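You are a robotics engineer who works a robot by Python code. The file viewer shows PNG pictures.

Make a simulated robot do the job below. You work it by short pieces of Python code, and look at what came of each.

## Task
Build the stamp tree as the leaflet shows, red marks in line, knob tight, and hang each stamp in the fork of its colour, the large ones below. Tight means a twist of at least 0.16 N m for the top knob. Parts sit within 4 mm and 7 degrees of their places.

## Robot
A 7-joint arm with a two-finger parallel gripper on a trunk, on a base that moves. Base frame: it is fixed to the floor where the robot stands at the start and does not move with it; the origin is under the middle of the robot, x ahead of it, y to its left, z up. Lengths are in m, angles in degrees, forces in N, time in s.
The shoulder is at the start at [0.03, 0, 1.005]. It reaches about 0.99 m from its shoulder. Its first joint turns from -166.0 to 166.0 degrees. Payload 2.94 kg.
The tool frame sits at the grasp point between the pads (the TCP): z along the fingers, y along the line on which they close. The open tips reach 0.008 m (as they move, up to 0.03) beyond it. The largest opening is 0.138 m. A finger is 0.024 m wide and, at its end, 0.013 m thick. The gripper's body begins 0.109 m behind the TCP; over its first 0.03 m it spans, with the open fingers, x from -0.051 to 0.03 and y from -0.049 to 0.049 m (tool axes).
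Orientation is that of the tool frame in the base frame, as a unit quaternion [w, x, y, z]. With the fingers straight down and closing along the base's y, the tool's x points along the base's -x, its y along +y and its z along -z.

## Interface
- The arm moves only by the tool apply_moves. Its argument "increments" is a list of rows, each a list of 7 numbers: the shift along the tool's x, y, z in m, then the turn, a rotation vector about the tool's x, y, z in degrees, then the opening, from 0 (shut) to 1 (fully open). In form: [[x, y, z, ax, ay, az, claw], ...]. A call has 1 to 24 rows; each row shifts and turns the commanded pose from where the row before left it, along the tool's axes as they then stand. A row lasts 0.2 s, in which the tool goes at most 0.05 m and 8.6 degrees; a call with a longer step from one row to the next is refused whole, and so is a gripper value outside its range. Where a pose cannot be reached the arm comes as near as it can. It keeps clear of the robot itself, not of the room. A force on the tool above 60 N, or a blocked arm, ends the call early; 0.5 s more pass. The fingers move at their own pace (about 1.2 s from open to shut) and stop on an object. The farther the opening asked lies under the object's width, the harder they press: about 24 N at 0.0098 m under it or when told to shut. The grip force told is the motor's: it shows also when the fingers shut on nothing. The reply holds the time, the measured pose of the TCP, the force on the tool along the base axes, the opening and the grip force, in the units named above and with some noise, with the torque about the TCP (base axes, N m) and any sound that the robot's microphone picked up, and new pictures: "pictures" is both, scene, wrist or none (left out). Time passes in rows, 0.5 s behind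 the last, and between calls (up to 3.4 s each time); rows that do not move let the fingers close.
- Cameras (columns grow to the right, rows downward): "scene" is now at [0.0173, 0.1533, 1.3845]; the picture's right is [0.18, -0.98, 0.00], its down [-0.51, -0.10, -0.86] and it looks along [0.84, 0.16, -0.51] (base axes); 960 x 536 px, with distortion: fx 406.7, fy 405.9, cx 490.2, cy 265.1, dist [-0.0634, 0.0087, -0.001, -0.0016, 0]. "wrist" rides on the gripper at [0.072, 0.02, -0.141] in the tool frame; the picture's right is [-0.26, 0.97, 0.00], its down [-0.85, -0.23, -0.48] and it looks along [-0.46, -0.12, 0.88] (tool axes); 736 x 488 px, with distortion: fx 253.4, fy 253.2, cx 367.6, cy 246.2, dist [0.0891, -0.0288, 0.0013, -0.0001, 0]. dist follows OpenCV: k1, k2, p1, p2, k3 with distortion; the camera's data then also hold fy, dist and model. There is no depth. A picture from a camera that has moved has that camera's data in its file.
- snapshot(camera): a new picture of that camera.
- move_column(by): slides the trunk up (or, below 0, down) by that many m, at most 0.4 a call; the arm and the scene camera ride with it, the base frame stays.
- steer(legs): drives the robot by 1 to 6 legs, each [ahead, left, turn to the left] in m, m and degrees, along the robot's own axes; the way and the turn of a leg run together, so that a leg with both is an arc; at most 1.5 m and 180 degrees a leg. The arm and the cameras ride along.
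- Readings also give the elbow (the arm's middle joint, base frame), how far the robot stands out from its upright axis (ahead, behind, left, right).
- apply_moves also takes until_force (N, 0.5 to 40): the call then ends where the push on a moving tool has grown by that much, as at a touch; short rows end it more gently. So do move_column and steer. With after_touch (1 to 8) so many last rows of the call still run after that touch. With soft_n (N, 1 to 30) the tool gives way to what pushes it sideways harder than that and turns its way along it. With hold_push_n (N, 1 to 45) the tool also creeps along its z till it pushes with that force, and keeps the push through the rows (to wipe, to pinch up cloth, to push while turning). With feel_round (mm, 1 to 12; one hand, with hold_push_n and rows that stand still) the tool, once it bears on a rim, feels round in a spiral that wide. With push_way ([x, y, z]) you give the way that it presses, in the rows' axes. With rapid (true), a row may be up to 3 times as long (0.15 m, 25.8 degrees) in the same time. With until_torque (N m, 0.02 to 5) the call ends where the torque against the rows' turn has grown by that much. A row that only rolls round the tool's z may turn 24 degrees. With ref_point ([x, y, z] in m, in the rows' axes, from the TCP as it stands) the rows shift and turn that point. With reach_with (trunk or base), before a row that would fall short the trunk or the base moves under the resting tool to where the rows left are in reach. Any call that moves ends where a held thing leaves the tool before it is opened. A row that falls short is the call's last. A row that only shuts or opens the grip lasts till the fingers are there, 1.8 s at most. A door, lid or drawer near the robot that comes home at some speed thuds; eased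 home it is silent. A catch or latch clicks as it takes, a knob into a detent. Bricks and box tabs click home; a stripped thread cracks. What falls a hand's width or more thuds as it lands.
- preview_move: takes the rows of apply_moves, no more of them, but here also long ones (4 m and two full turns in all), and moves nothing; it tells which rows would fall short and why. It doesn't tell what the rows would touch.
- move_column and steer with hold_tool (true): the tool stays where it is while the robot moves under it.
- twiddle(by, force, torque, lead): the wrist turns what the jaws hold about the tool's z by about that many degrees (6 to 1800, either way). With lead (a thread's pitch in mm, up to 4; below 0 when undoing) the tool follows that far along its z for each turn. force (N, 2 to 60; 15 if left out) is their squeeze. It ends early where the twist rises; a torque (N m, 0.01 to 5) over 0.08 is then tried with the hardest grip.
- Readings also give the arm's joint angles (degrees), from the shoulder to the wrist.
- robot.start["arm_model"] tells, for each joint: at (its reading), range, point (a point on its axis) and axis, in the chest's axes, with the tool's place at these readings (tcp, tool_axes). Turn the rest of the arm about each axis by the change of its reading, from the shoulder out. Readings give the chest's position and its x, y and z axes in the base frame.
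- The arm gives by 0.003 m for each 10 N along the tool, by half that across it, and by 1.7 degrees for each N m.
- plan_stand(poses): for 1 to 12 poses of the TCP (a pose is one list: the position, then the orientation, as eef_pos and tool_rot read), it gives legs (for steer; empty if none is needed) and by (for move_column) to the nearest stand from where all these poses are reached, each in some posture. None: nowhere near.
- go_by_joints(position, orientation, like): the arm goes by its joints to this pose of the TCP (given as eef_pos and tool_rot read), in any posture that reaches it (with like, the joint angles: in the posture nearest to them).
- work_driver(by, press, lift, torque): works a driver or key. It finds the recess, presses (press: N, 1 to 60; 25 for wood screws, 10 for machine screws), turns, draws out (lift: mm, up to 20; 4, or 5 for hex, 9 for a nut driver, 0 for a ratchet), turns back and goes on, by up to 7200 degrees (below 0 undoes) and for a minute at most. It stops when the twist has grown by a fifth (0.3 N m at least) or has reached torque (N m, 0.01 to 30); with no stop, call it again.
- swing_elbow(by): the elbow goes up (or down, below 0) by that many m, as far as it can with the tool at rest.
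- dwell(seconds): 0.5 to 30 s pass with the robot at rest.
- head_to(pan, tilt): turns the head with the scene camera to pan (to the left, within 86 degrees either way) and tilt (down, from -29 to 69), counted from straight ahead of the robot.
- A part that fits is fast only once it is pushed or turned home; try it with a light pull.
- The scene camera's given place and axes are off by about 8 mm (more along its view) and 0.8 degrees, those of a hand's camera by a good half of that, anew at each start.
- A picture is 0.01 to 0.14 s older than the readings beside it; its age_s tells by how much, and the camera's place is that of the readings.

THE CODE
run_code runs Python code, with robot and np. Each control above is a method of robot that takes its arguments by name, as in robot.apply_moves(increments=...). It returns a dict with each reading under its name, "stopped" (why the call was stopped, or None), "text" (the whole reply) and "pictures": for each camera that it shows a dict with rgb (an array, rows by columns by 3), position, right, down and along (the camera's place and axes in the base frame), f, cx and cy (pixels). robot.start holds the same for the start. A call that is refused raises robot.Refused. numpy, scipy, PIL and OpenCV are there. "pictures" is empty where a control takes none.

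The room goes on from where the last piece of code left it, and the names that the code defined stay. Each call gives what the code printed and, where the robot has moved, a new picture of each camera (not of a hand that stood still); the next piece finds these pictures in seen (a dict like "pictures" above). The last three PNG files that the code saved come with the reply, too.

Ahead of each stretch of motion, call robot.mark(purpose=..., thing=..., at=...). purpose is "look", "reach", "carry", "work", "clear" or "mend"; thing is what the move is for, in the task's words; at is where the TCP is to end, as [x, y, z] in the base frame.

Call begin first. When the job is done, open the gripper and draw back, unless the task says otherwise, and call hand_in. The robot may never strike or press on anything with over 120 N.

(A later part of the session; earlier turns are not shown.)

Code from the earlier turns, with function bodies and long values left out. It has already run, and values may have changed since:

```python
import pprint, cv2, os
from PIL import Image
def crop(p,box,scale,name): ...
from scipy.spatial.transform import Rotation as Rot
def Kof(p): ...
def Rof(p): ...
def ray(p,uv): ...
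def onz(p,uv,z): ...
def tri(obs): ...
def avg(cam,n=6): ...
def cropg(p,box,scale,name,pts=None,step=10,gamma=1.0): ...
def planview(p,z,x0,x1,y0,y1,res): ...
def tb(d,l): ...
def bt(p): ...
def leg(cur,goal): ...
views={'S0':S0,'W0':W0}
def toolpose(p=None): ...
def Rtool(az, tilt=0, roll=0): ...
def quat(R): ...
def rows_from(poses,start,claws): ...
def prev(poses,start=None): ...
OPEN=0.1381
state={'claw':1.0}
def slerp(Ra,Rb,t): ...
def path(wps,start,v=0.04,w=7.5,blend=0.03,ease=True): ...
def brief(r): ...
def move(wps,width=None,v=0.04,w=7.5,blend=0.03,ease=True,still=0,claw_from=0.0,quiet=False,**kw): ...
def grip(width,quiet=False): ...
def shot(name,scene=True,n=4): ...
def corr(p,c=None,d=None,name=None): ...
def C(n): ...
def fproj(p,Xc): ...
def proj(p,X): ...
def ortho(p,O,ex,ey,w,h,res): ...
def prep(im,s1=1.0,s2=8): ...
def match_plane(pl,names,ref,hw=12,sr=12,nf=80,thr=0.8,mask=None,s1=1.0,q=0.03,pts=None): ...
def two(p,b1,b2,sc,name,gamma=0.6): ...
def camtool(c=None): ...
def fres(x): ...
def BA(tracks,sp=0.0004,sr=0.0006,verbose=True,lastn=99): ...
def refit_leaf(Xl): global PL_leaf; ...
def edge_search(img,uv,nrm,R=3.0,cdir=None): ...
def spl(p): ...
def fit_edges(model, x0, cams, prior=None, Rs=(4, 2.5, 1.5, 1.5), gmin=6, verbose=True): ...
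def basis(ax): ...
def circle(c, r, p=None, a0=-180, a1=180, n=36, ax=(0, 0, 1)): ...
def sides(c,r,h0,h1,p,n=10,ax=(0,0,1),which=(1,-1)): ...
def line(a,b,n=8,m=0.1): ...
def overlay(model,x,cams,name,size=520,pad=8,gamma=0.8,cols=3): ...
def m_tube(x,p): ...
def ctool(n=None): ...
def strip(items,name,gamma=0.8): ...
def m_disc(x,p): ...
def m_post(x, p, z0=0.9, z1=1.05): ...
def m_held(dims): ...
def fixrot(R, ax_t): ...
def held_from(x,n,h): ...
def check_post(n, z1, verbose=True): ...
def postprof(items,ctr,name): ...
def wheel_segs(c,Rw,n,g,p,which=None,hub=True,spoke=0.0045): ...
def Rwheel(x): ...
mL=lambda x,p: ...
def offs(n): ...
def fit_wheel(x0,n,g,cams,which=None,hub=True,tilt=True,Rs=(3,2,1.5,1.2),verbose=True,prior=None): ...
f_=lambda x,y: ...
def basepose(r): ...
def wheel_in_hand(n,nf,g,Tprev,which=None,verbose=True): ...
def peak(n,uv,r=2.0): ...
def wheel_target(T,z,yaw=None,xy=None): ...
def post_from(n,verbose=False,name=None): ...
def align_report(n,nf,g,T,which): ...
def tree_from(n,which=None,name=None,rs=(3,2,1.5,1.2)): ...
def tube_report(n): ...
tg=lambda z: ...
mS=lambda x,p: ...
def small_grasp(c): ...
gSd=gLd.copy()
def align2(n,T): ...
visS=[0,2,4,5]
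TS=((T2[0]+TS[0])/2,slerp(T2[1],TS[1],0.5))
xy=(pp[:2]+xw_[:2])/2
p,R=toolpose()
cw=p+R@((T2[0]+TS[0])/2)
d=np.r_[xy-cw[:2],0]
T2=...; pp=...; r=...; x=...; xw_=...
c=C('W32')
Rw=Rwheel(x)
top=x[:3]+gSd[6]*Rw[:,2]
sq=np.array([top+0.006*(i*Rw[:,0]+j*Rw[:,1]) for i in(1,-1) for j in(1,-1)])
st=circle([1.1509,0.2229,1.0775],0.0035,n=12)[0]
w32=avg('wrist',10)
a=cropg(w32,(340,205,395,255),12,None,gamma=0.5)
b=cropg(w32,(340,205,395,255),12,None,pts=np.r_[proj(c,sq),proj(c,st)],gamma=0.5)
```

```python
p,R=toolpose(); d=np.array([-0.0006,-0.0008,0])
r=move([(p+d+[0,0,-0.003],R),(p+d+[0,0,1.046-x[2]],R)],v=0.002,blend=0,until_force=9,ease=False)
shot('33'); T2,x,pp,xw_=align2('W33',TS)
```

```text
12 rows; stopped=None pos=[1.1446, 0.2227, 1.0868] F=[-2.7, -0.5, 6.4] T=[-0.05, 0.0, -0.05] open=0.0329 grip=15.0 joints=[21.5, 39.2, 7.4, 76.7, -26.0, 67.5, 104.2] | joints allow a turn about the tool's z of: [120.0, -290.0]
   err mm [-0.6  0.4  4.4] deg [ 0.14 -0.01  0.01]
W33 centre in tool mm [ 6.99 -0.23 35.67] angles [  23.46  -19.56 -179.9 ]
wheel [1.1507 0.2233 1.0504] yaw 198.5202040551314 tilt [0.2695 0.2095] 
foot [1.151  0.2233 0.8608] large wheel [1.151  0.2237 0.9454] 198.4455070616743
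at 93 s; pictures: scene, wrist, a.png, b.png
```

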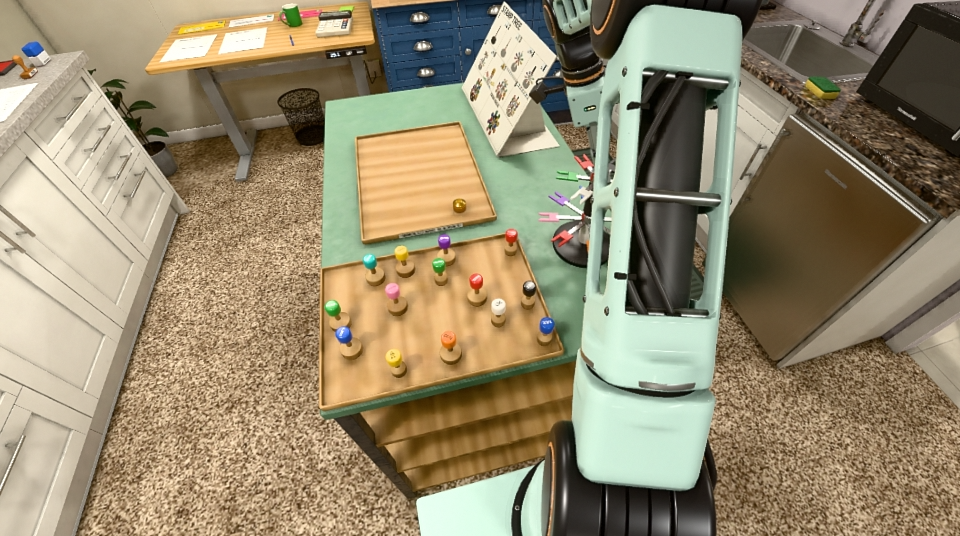

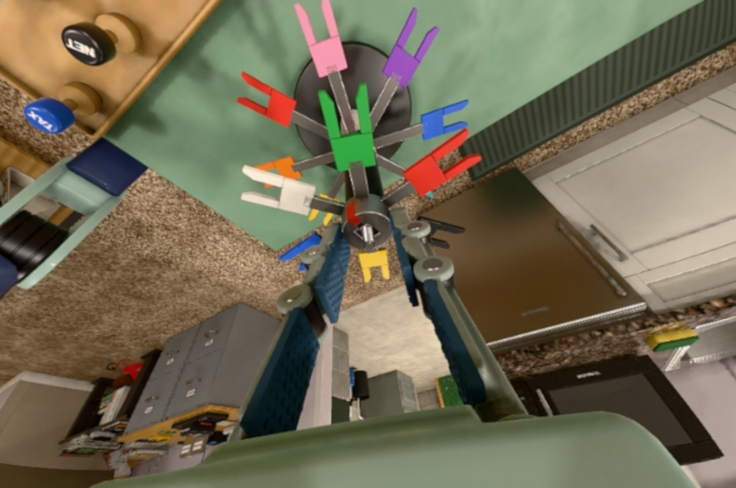

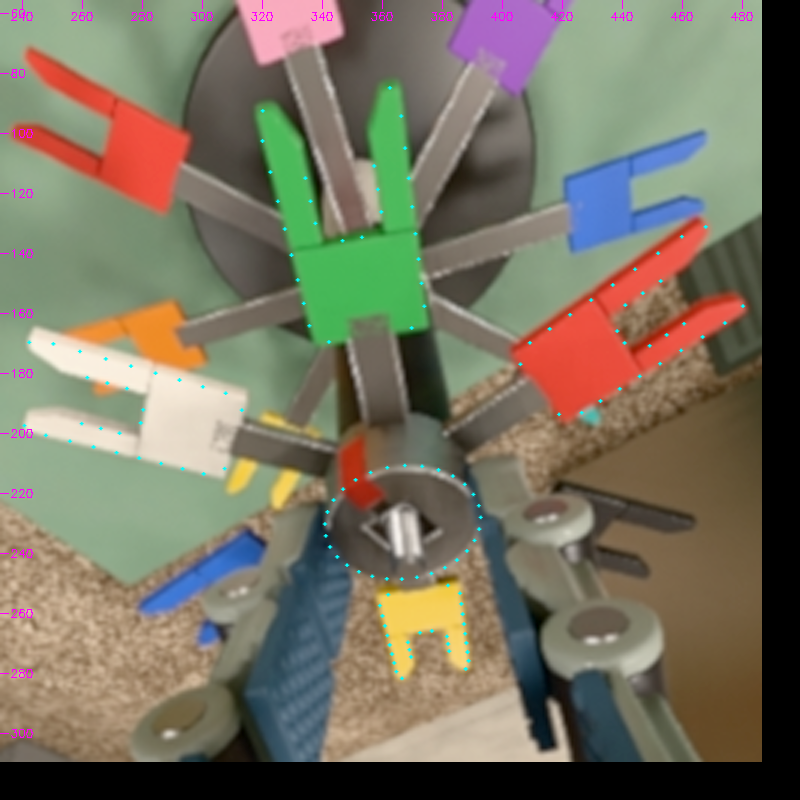

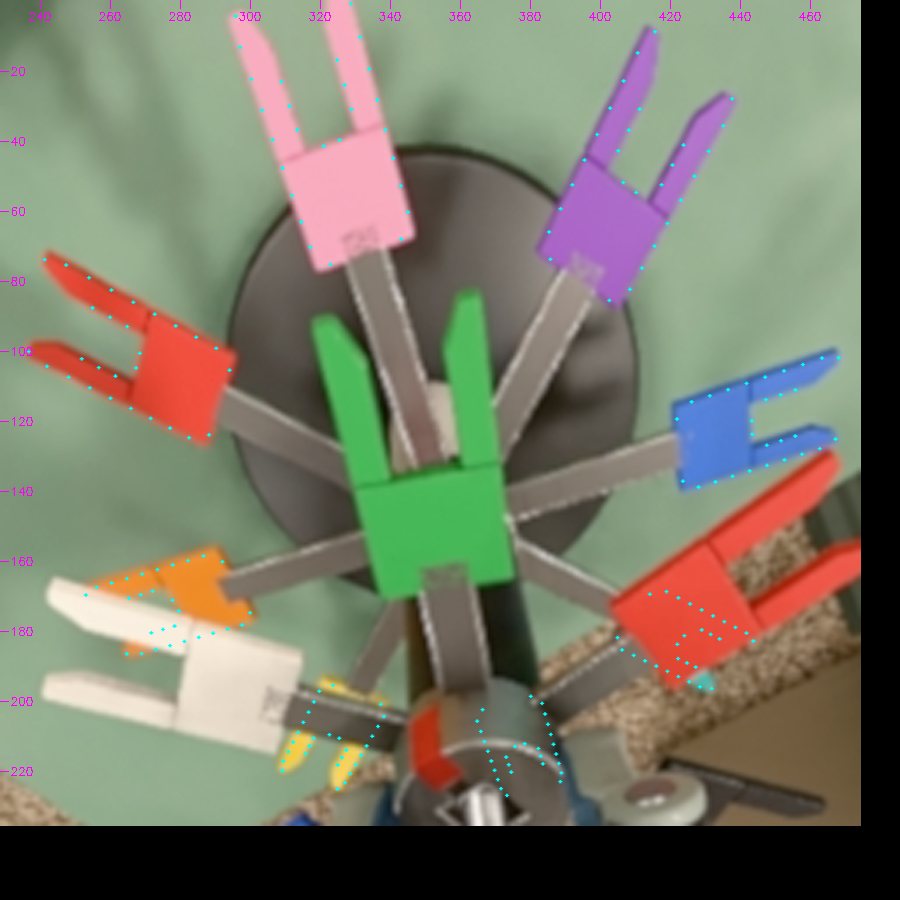

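```python
wheelS=x.copy()
def m_knob(x,p,ax=(0,0,1)):
    c=np.array(x[:3]); ax=np.array(ax,float)/np.linalg.norm(ax); r,h1,r2,h2=x[3:7]
    return [circle(c,r,p,-75,75,14,ax=ax),sides(c,r,0.002,h1-0.002,p,4,ax=ax),circle(c+h1*ax,r,p,-120,120,20,ax=ax),circle(c+h2*ax,r2,p,-180,180,16,ax=ax)]
cams=[C(n) for n in ['W27','W29','W24','W22','W5','W4']]
xk=fit_edges(m_knob,[0.862,0.342,0.8665,0.0165,0.016,0.008,0.027],cams,Rs=(4,3,2,1.5)); overlay(m_knob,xk,cams,'a.png',size=500,gamma=0.7)
def Rlean(az_tool,lean_az,tilt):
    axv=np.array([np.sin(np.radians(lean_az)),-np.cos(np.radians(lean_az)),0])
    return Rot.from_rotvec(axv*np.radians(tilt)).as_matrix()@Rtool(az_tool,0)
print(Rlean(13,103,5)[:,2])
for tl in [0,2,3,4,5,7]:
    RK=Rlean(13.4,103.4,tl); g=np.r_[xk[:2],0.8665+0.003]-0.030*RK[:,2]
    print(tl,prev([(g+[0,0,0.06]-[0,0.02,0],RK),(g,RK)]))
```

```text
fit [0.8649 0.342  0.8666 0.0158 0.015  0.0075 0.0271] 
  sd [0.     0.     0.0001 0.     0.0001 0.     0.0001] 
  med ['0.20/56', '0.67/53', '0.70/50', '0.45/55', '0.16/55', '0.22/57']
[-0.0196  0.0849 -0.9962]
0 every row is in reach
2 every row is in reach
3 every row is in reach
4 every row is in reach
5 every row is in reach
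7 every row is in reach
at 93 s; pictures: scene, wrist, a.png
```

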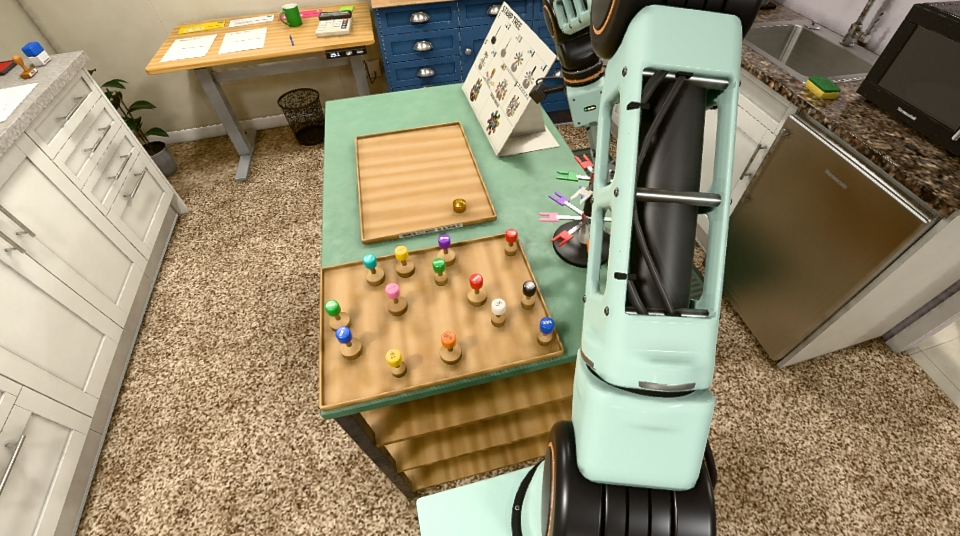

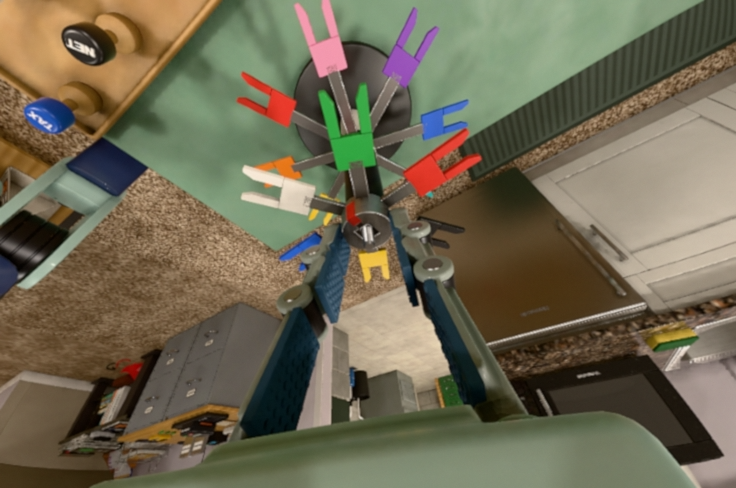

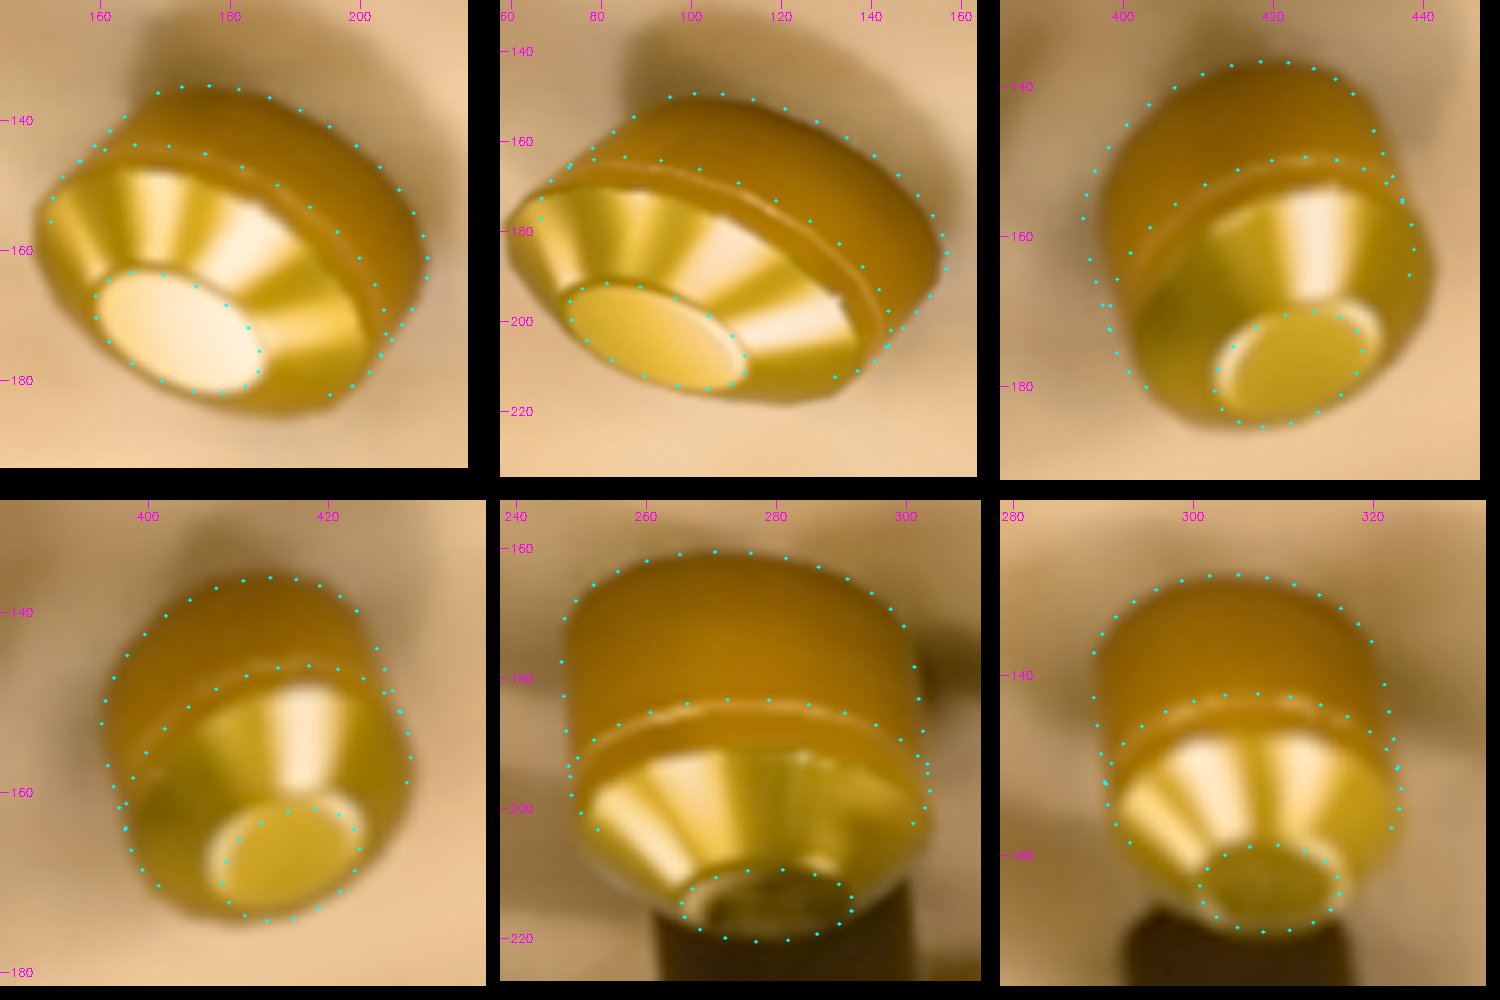

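```python
ims=[]
for n in ['W21','W26','W8']:
    c=C(n); ctr=np.array([1.1511,0.2218,0]); d=ctr-c['position'];d[2]=0;d/=np.linalg.norm(d); l=np.array([-d[1],d[0],0])
    im,ok=ortho(c,ctr-0.012*l-0.0025*d+[0,0,1.088],l,np.array([0,0,-1.]),0.024,0.04,0.00005)
    im=np.ascontiguousarray((255*(im/255.)**0.7).astype(np.uint8))
    for z in range(1050,1088,2): Y=int((1.088-z/1000)/0.00005); cv2.line(im,(0,Y),(12,Y),(255,0,255),1); cv2.putText(im,str(z),(14,Y+4),0,0.4,(255,0,255),1)
    ims.append(im)
Image.fromarray(np.hstack(ims)).save('a.png')
```

```text
at 93 s; pictures: a.png
```

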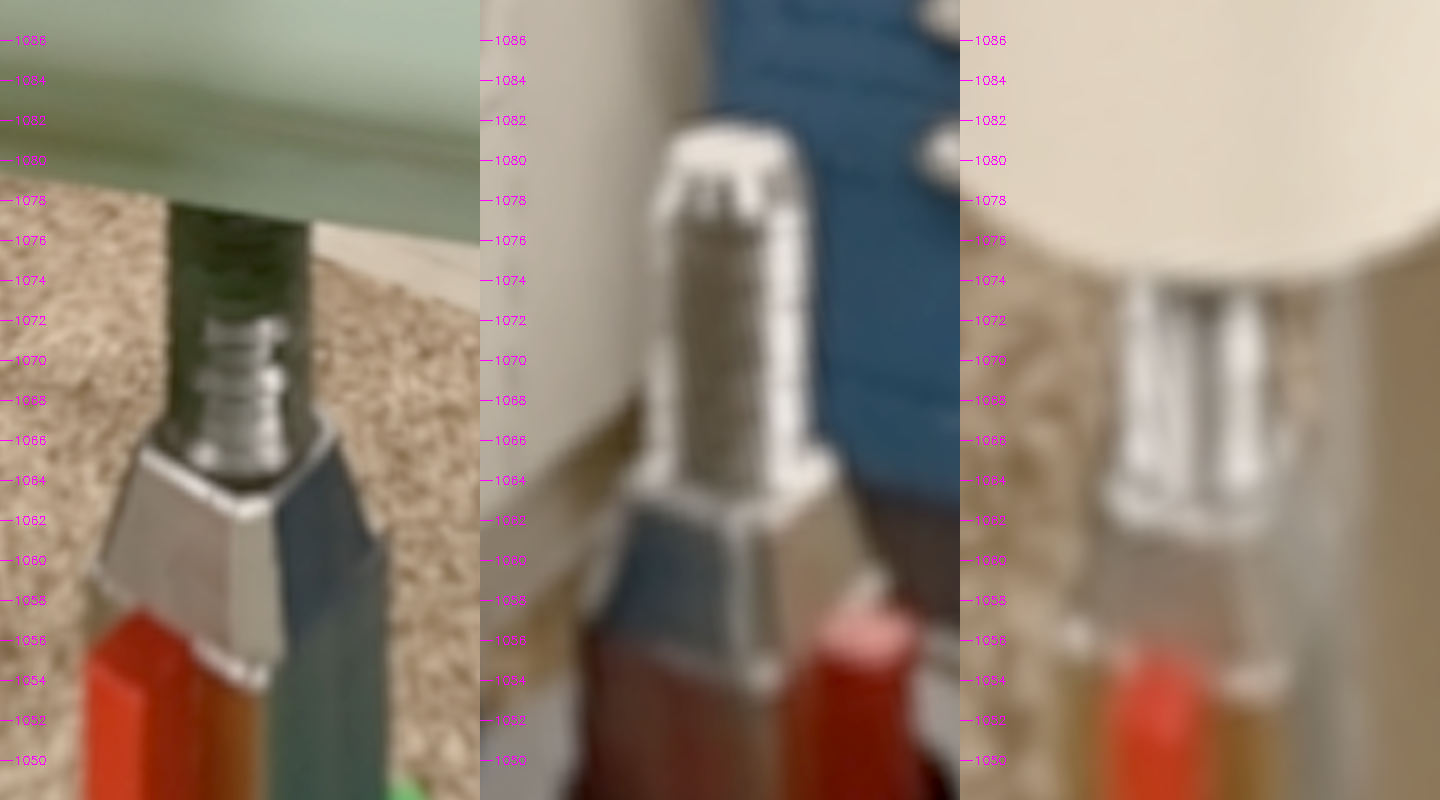

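```python
def release(width,up=0.0):
    p,R=toolpose(); state['claw']=width/OPEN
    r=robot.apply_moves(increments=[[*map(float,R.T@[0,0,up]),0,0,0,state['claw']],[0.]*6+[state['claw']]]); print(brief(r)); return r
RK=Rlean(13.4,103.4,3); xk[3:7]=[0.016,0.019,0.008,0.027]
gK=np.r_[0.8645,0.342,0.8665+0.004]-0.030*RK[:,2]
p,R=toolpose()
wps=[(p+[-0.012,0,0.05],R),(np.array([1.02,0.24,1.13]),slerp(R,RK,0.5)),(gK+[0,-0.012,0.11],RK),(gK+[0,-0.005,0.055],RK)]
print(prev(wps+[(gK,RK)]))
robot.mark(purpose='clear',thing='small wheel',at=list(wps[0][0]))
r=release(0.05,0.003)
if abs(r['opening']-0.05)<0.004:
    robot.mark(purpose='reach',thing='knob',at=list(gK))
    move(wps,blend=0.03); shot('34')
    def m_knob(x,p,ax=(0,0,1)):
        c=np.array(x[:3]); ax=np.array(ax,float)/np.linalg.norm(ax); r,h1,r2,h2=x[3:7]
        return [circle(c,r,p,-75,75,14,ax=ax),circle(c+h1*ax,r,p,-180,180,30,ax=ax),circle(c+h2*ax,r2,p,-180,180,16,ax=ax)]
    cams=[C(n) for n in ['W34','W27','W5']]
    xk=fit_edges(m_knob,xk,cams,Rs=(2.5,2,1.5),prior=[.01,.01,.001,.0005,.001,.001,.001]); overlay(m_knob,xk,cams,'a.png',size=500,gamma=0.7)
```

```text
every row is in reach
stopped=None pos=[1.1463, 0.2225, 1.0853] F=[0.3, 0.3, -0.4] T=[0.01, 0.02, 0.01] open=0.0494 grip=0.1 joints=[21.5, 39.3, 7.3, 76.6, -26.1, 67.5, 104.1] | joints allow a turn about the tool's z of: [120.0, -290.0]
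12 rows; stopped=None pos=[0.8652, 0.3337, 0.9572] F=[-0.1, 0.0, -0.4] T=[-0.02, -0.02, -0.02] open=0.0494 grip=0.0 joints=[6.3, 69.9, 17.1, 38.5, -16.9, 70.4, 95.5] | joints allow a turn about the tool's z of: [80.0, -280.0]
   err mm [-0.6 -1.1  2.5] deg [-0.18  0.05  0.04]
fit [0.8647 0.3422 0.8663 0.0155 0.0204 0.0074 0.027 ] 
  sd [0.0001 0.0001 0.0001 0.     0.0001 0.0001 0.0001] 
  med ['0.40/59', '0.19/60', '0.21/54']
at 97 s; pictures: scene, wrist, a.png
```

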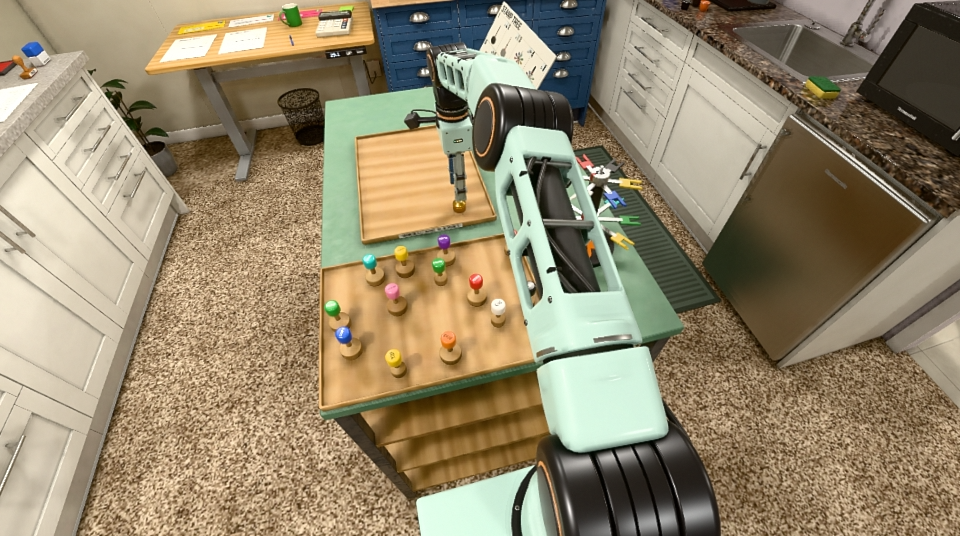

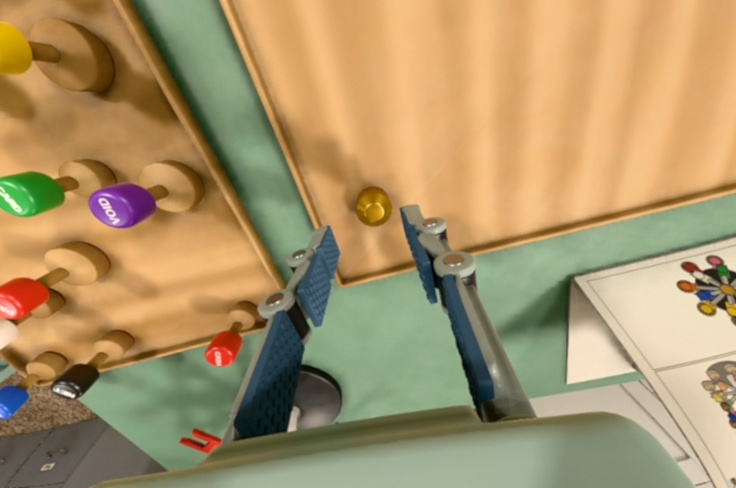

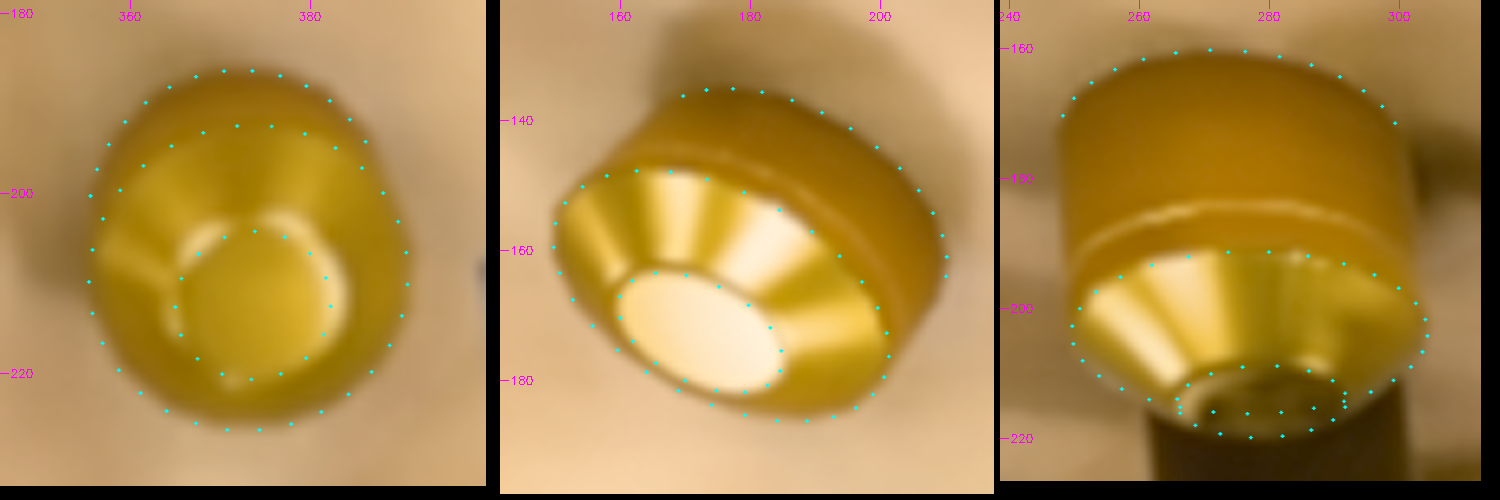

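```python
def m_knob_sil(x,p,ax=(0,0,1)):
    c=np.array(x[:3]); ax=np.array(ax,float)/np.linalg.norm(ax)
    return [circle(c,0.0158,p,-80,80,24,ax=ax),circle(c+0.0195*ax,0.0158,p,100,260,24,ax=ax)]
k1=fit_edges(m_knob_sil,xk[:3],[C('W34')],prior=[.01,.01,.0005],Rs=(2.5,2,1.5))
kg=lambda k:np.r_[k[:2],k[2]+0.010]-0.024*RK[:,2]
move([(kg(k1),RK)],width=0.044,v=0.016); shot('35',scene=False)
k2=fit_edges(m_knob_sil,k1,[C('W35')],prior=[.01,.01,.0005],Rs=(3,2,1.5)); overlay(m_knob_sil,k2,[C('W35')],'a.png',size=700,pad=20)
p,R=ctool('W35'); e=kg(k2)-p; et=R.T@e; print('left to go (world, tool) mm',e*1e3,et*1e3)
```

```text
fit [0.8646 0.3426 0.8661] 
  sd [0.0001 0.0001 0.0004] 
  med ['0.07/48']
5 rows; stopped=None pos=[0.8659, 0.341, 0.8977] F=[-0.5, 1.0, 0.5] T=[-0.02, -0.04, 0.04] open=0.0437 grip=0.2 joints=[5.6, 76.7, 16.0, 34.6, -16.8, 66.9, 94.8] | joints allow a turn about the tool's z of: [80.0, -270.0]
   err mm [-0.6 -2.1 -2.8] deg [ 0.24  0.08 -0.04]
fit [0.864  0.3408 0.866 ] 
  sd [0.0001 0.0001 0.0003] 
  med ['0.08/47']
left to go (world, tool) mm [-0.0298  0.2583  2.7012] [-0.0298  0.4111 -2.6822]
at 98 s; pictures: scene, wrist, a.png
```

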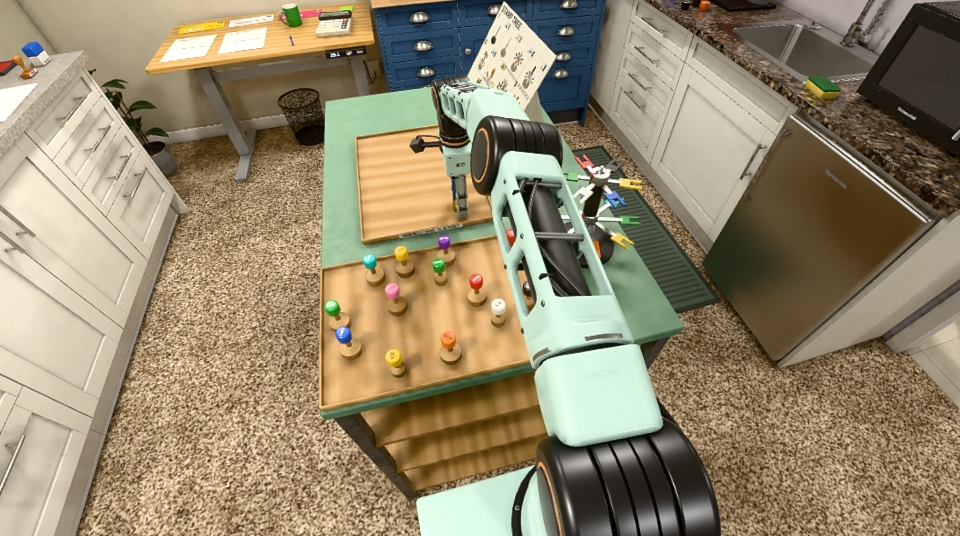

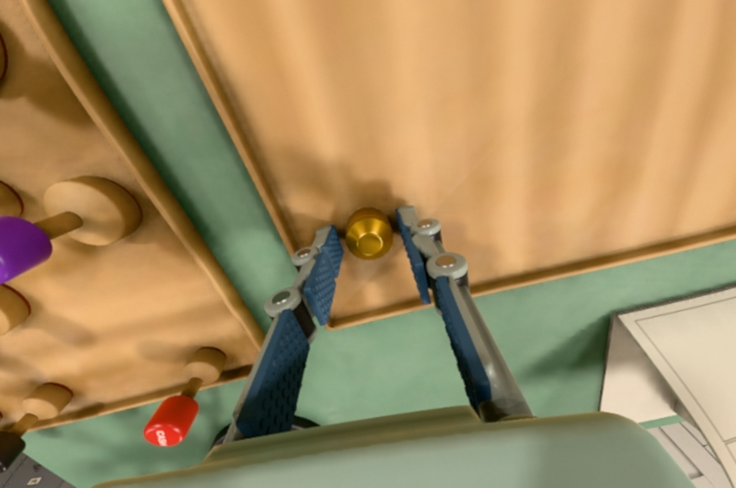

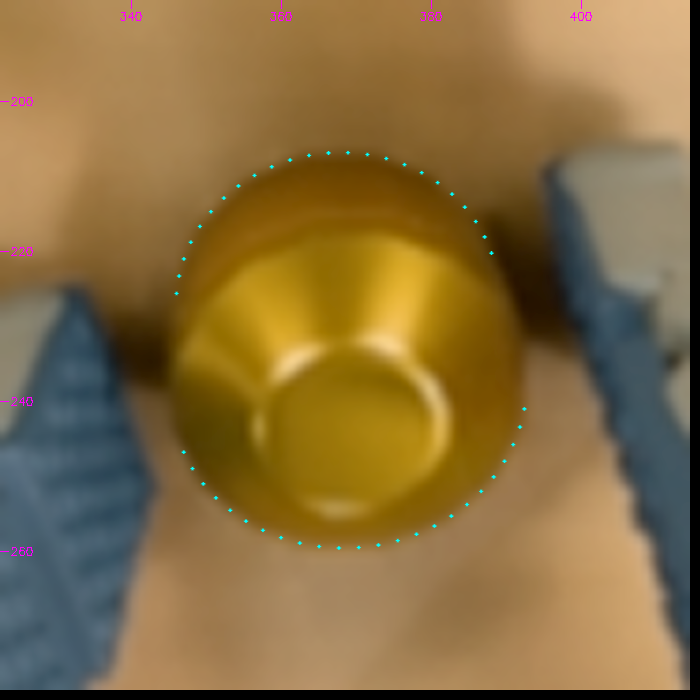

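```python
state['claw']=0.020/OPEN
r=robot.apply_moves(increments=[[0,0.0004,-0.0026,0,0,0,0.037/OPEN],[0,0,0,0,0,0,state['claw']],[0,0,0,0,0,0,state['claw']]]);print(brief(r))
shot('36',scene=False); p,R=toolpose(); post=np.array([1.1510,0.2223,0])
if r['opening']>0.026:
    RK2=Rtool(105,0)
    robot.mark(purpose='carry',thing='knob',at=[1.151,0.2223,1.105])
    move([(p+[0.003,-0.02,0.10],R),(np.array([1.04,0.235,1.15]),slerp(R,RK2,0.7)),(post+[0,0,1.135],RK2)],blend=0.05,w=8); shot('37')
    ct=camtool(); ct['rgb']=views['W37']['rgb']
    mk=lambda x,p:m_knob_sil(x,p,ax=(x[3],x[4],-1))+[circle(np.array(x[:3])+0.027*np.array([x[3],x[4],-1]),0.0082,p,n=16,ax=(x[3],x[4],-1))]
    kk=fit_edges(mk,[0,0,0.034,0,0],[ct],prior=[.002,.002,.002,.03,.03],Rs=(2.5,2,1.5)); overlay(mk,kk,[ct],'a.png',size=700,pad=30)
```

```text
stopped=None pos=[0.8654, 0.3409, 0.9007] F=[-0.3, 0.3, -0.2] T=[-0.02, -0.02, 0.02] open=0.0317 grip=23.6 joints=[5.6, 76.5, 16.0, 34.6, -16.8, 67.1, 94.7] | mean force: [0.11, -0.03, -0.22] | joints allow a turn about the tool's z of: [80.0, -270.0]
15 rows; stopped=None pos=[1.1508, 0.2223, 1.1364] F=[-0.1, 0.8, -0.5] T=[-0.02, -0.02, -0.01] open=0.0317 grip=23.8 joints=[49.0, 41.9, 40.4, 69.7, -26.2, 77.2, -11.4] | joints allow a turn about the tool's z of: [200.0, -180.0]
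   err mm [ 1.6 -1.5  1.8] deg [ 0.23  0.12 -0.  ]
fit [-0.0005 -0.001   0.0328  0.0306  0.04  ] 
  sd [0.0002 0.0001 0.0004 0.0077 0.0073] 
  med ['0.20/64']
at 102 s; pictures: scene, wrist, a.png
```

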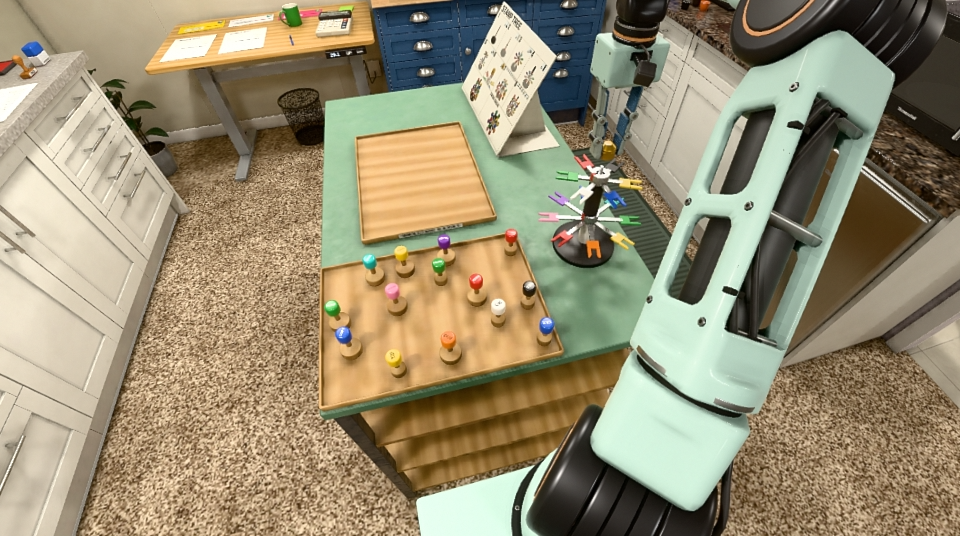

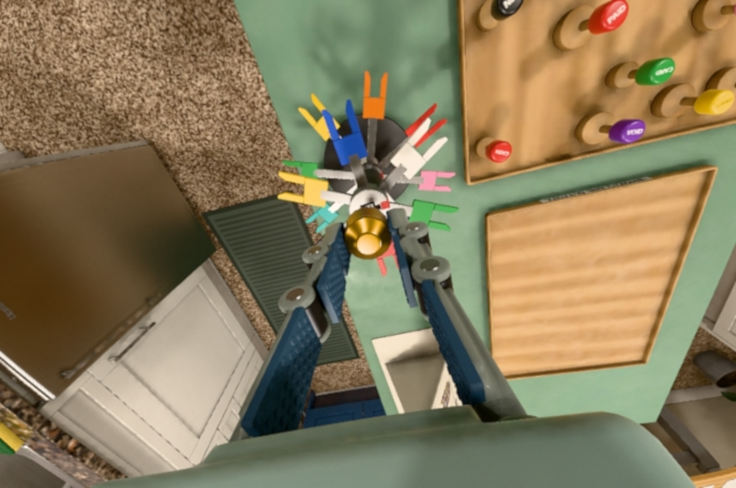

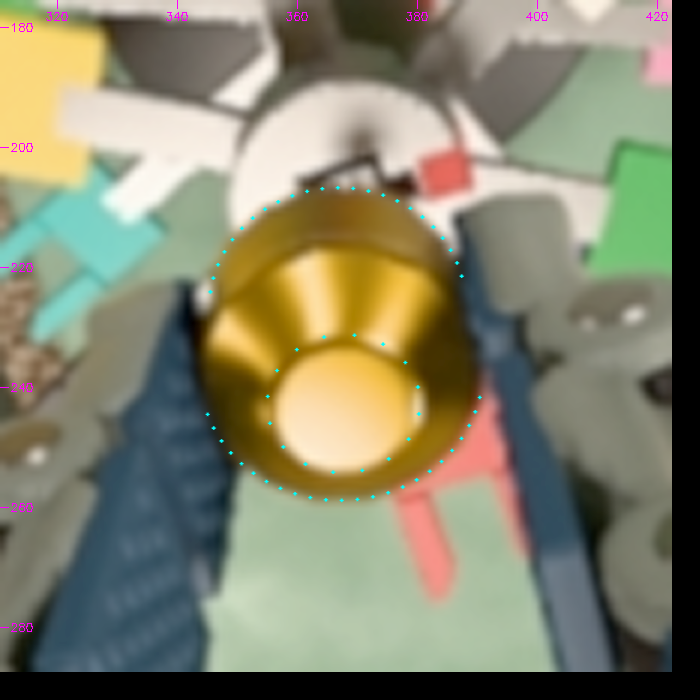

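```python
def knob_tool(n,fix=None):
    ct=camtool(); ct['rgb']=views[n]['rgb']
    def mk(x,p):
        ax=np.array([x[3],x[4],-1]);ax/=np.linalg.norm(ax);c=np.array(x[:3])
        return [circle(c,0.0158,p,-70,70,24,ax=ax),circle(c+0.0195*ax,0.0158,p,110,250,20,ax=ax),circle(c+0.0204*ax,0.0155,p,-60,60,14,ax=ax),circle(c+0.0272*ax,0.0074,p,n=24,ax=ax)]
    kk=fit_edges(mk,[0,-0.0005,0.033,0,0.02],[ct],prior=[.002,.002,.001,.04,.04],Rs=(2,1.5,1.0,1.0)); return kk,mk,ct
ims=[]
for n in ['W35','W36','W37']:
    kk,mk,ct=knob_tool(n); print(n,'true up if standing',ctool(n)[1].T@[0,0,1]); overlay(mk,kk,[ct],'t.png',size=520,pad=6); ims.append(np.array(Image.open('t.png')))
os.remove('t.png'); Image.fromarray(np.hstack(ims)).save('a.png')
def small_from(n,which=None,name=None,hub=False):
    m=lambda x,p:wheel_segs(x[:3],Rwheel([0,0,0,x[3],0,0]),6,gSd,p,which,hub=hub)
    x=fit_edges(m,np.r_[post[:2],1.0495,wheelS[3]],[C(n)],prior=[.01,.01,.001,.05],Rs=(3,2,1.5,1.2),verbose=False)
    if name: overlay(m,x,[C(n)],name,size=900)
    return x
xs_=small_from('W37',[0,1,2,5],'b.png'); print(xs_,np.degrees(xs_[3])%360,post_from('W37'),tree_from('W37'),toolpose()[0])
```

```text
fit [-0.0002 -0.0002  0.0317 -0.0081  0.0415] 
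  sd [0.0001 0.0001 0.0003 0.0048 0.0054] 
  med ['0.13/78']
W35 true up if standing [ 0.0003  0.0567 -0.9984]
fit [-0.     -0.0008  0.0327 -0.006   0.0204] 
  sd [0.0001 0.0001 0.0003 0.0047 0.005 ] 
  med ['0.16/80']
W36 true up if standing [-0.0004  0.0545 -0.9985]
fit [-0.0006 -0.0011  0.0335 -0.0033  0.0344] 
  sd [0.0001 0.0001 0.0003 0.004  0.0047] 
  med ['0.11/79']
W37 true up if standing [-0.0044  0.001  -1.    ]
[ 1.1517  0.2217  1.0502 -2.8227] 198.27134097447058 [1.1525 0.2236 0.8595] [ 1.1519  0.2219  0.9447 -2.818 ] [1.1526 0.2208 1.1368]
at 102 s; pictures: a.png, b.png
```

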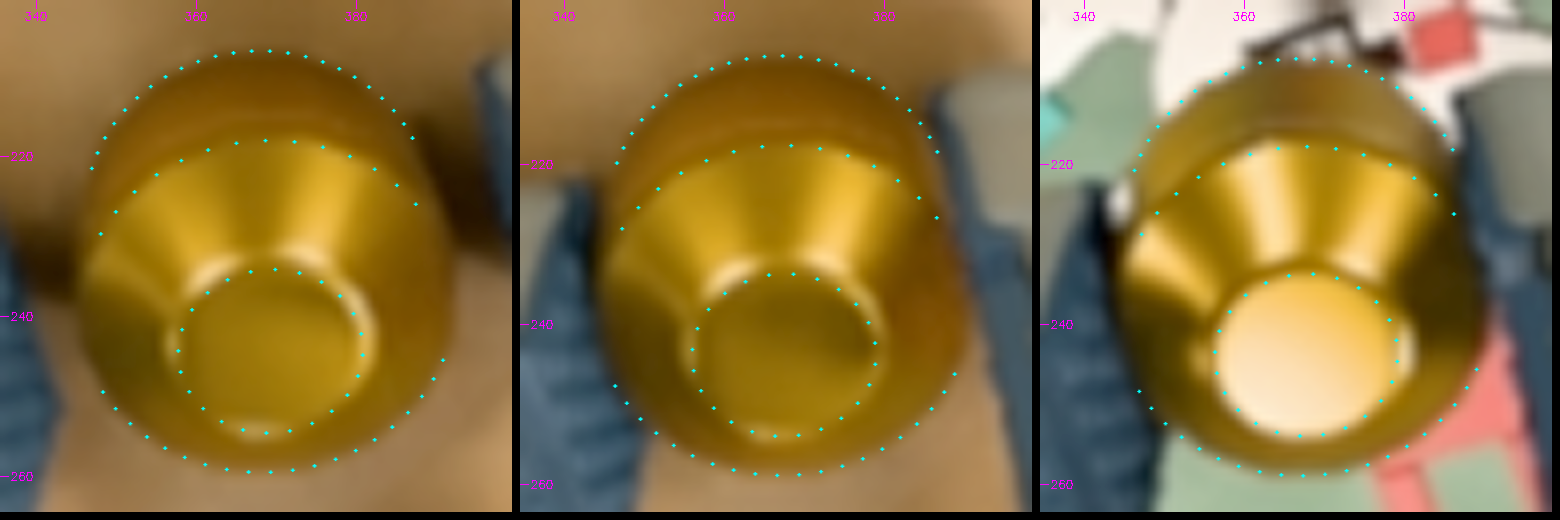

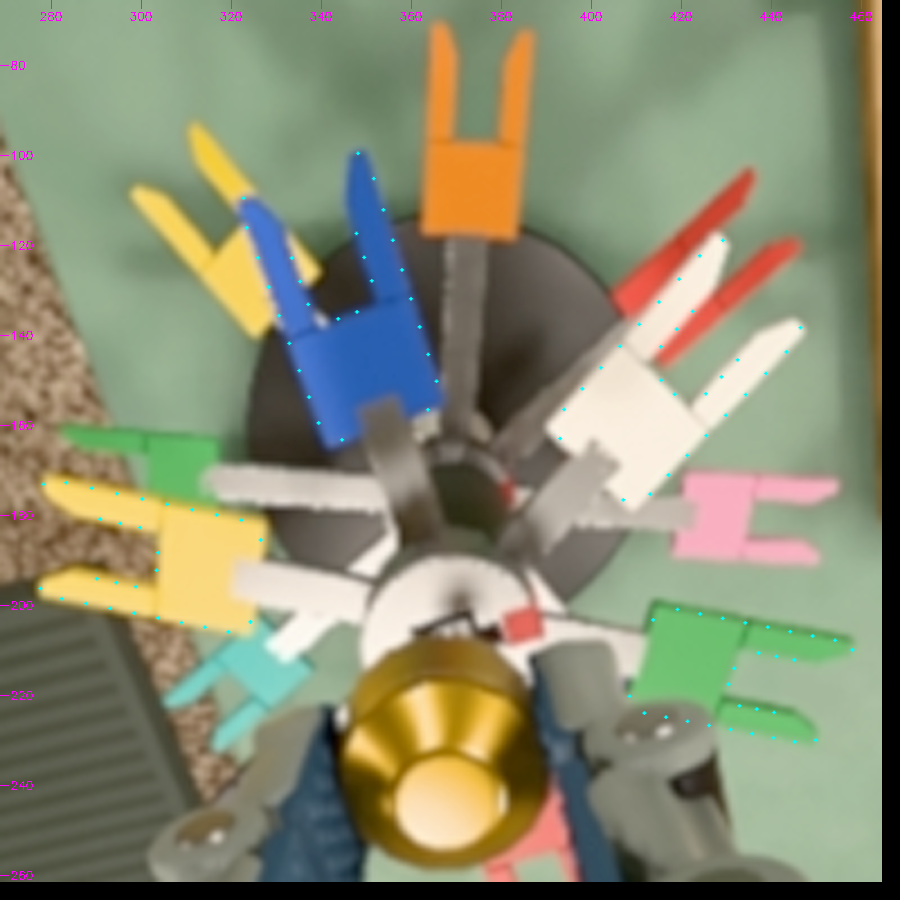

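```python
kb=np.array([-0.0003,-0.0008,0.033]); RK2=Rtool(105,0)
tg=lambda z:(np.r_[xs_[:2],z]-RK2@kb,RK2)
move([tg(1.086)],v=0.01); shot('38',scene=False)
xs_=small_from('W38',[0,1,2,5]); p,R=toolpose(); b=p+R@kb; d=np.r_[xs_[:2]-b[:2],0]; print('knob bottom',b,'wheel',xs_,'corr',d*1e3)
if np.linalg.norm(d)<0.003:
    r=move([(p+d+[0,0,-0.003],R),(p+d+[0,0,xs_[2]+0.016-b[2]],R)],v=0.002,blend=0,until_force=4,ease=False)
    shot('39'); xs_=small_from('W39',[0,1,2,5]); p,R=toolpose(); b=p+R@kb; print('knob bottom over hub mm',(b[2]-xs_[2]-0.016)*1e3,'offset',(b[:2]-xs_[:2])*1e3); knob_tool('W39')
    strip([('W39',(320,170,420,280),7),('S39',(570,140,640,210),10)],'a.png')
```

```text
3 rows; stopped=None pos=[1.1499, 0.2228, 1.119] F=[-0.5, -0.3, -1.1] T=[0.06, 0.0, 0.0] open=0.0317 grip=24.0 joints=[48.7, 42.9, 39.7, 70.9, -26.7, 75.3, -11.1] | joints allow a turn about the tool's z of: [200.0, -180.0]
   err mm [-0.2 -0.9 -0. ] deg [-0.16  0.16  0.2 ]
knob bottom [1.1514 0.2207 1.086 ] wheel [ 1.1507  0.2208  1.0506 -2.8225] corr [-0.7512  0.0079  0.    ]
10 rows; stopped=stopped in row 9: the force on the tool changed by as much as was asked; the commanded pose now lies on the row's line, as far along as the tool got pos=[1.1491, 0.2225, 1.103] F=[0.3, 2.8, -1.5] T=[0.02, 0.05, -0.03] open=0.0317 grip=24.1 joints=[48.6, 43.6, 39.1, 72.4, -26.9, 73.2, -10.8] | joints allow a turn about the tool's z of: [210.0, -180.0] | stopped in row 9: the force on the tool changed by as much as was asked; the commanded pose now lies on the row's line, as far along as the tool got
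   err mm [ 0.2 -0.   3.4] deg [-0.02  0.14 -0.01]
knob bottom over hub mm 3.810628647748629 offset [0.3139 0.8713]
fit [ 0.0016 -0.0003  0.031  -0.0417  0.0071] 
  sd [0.0002 0.0001 0.0003 0.0045 0.0065] 
  med ['0.20/72']
at 106 s; pictures: scene, wrist, a.png
```

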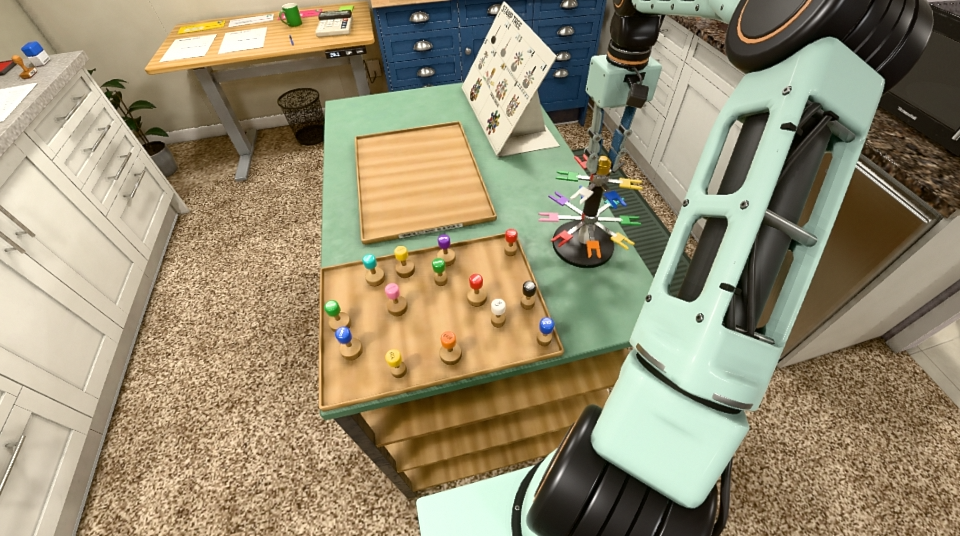

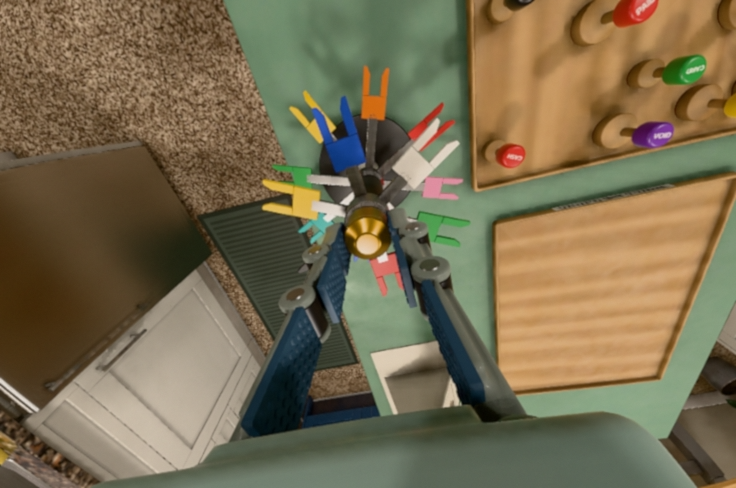

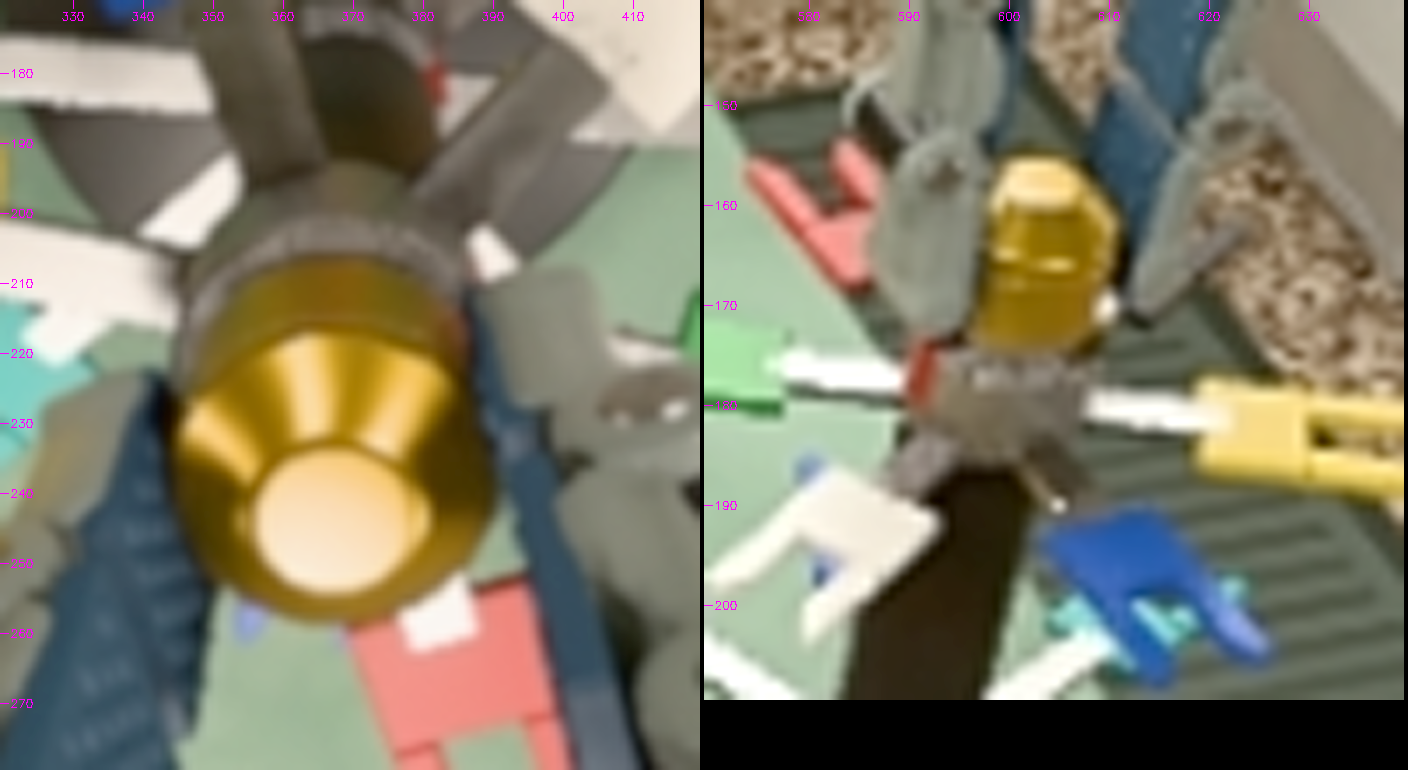

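```python
robot.mark(purpose='work',thing='knob',at=[1.151,0.2223,1.099])
z0=toolpose()[0]
r=robot.apply_moves(increments=[[0,0,0,0,0,a,state['claw']] for a in [0,10,20,22,22,22,22,22,22,20,10]],hold_push_n=4,until_torque=0.15)
print(brief(r)); shot('40'); p,R=toolpose(); print('moved mm',(p-z0)*1e3)
xs_=small_from('W40',None); b=p+R@kb; print('knob bottom over hub mm',(b[2]-xs_[2]-0.016)*1e3,'offset',(b[:2]-xs_[:2])*1e3,np.degrees(xs_[3])%360); knob_tool('W40')
strip([('W40',(320,170,420,280),7),('S40',(570,140,640,210),10)],'a.png')
```

```text
stopped=None pos=[1.1498, 0.2211, 1.103] F=[-0.2, -2.2, 2.1] T=[0.05, -0.03, 0.02] open=0.0317 grip=23.4 joints=[22.0, 38.1, -6.9, 73.1, 4.7, 69.1, 161.9] | joints allow a turn about the tool's z of: [20.0, -360.0]
moved mm [ 1.8787  1.6158 -0.0343]
knob bottom over hub mm 3.5669458356553245 offset [-0.806  -0.6293] 198.40518344793165
fit [ 0.0002 -0.0004  0.0324 -0.0161  0.0217] 
  sd [0.0002 0.0001 0.0003 0.0048 0.0054] 
  med ['0.22/77']
at 108 s; pictures: scene, wrist, a.png
```

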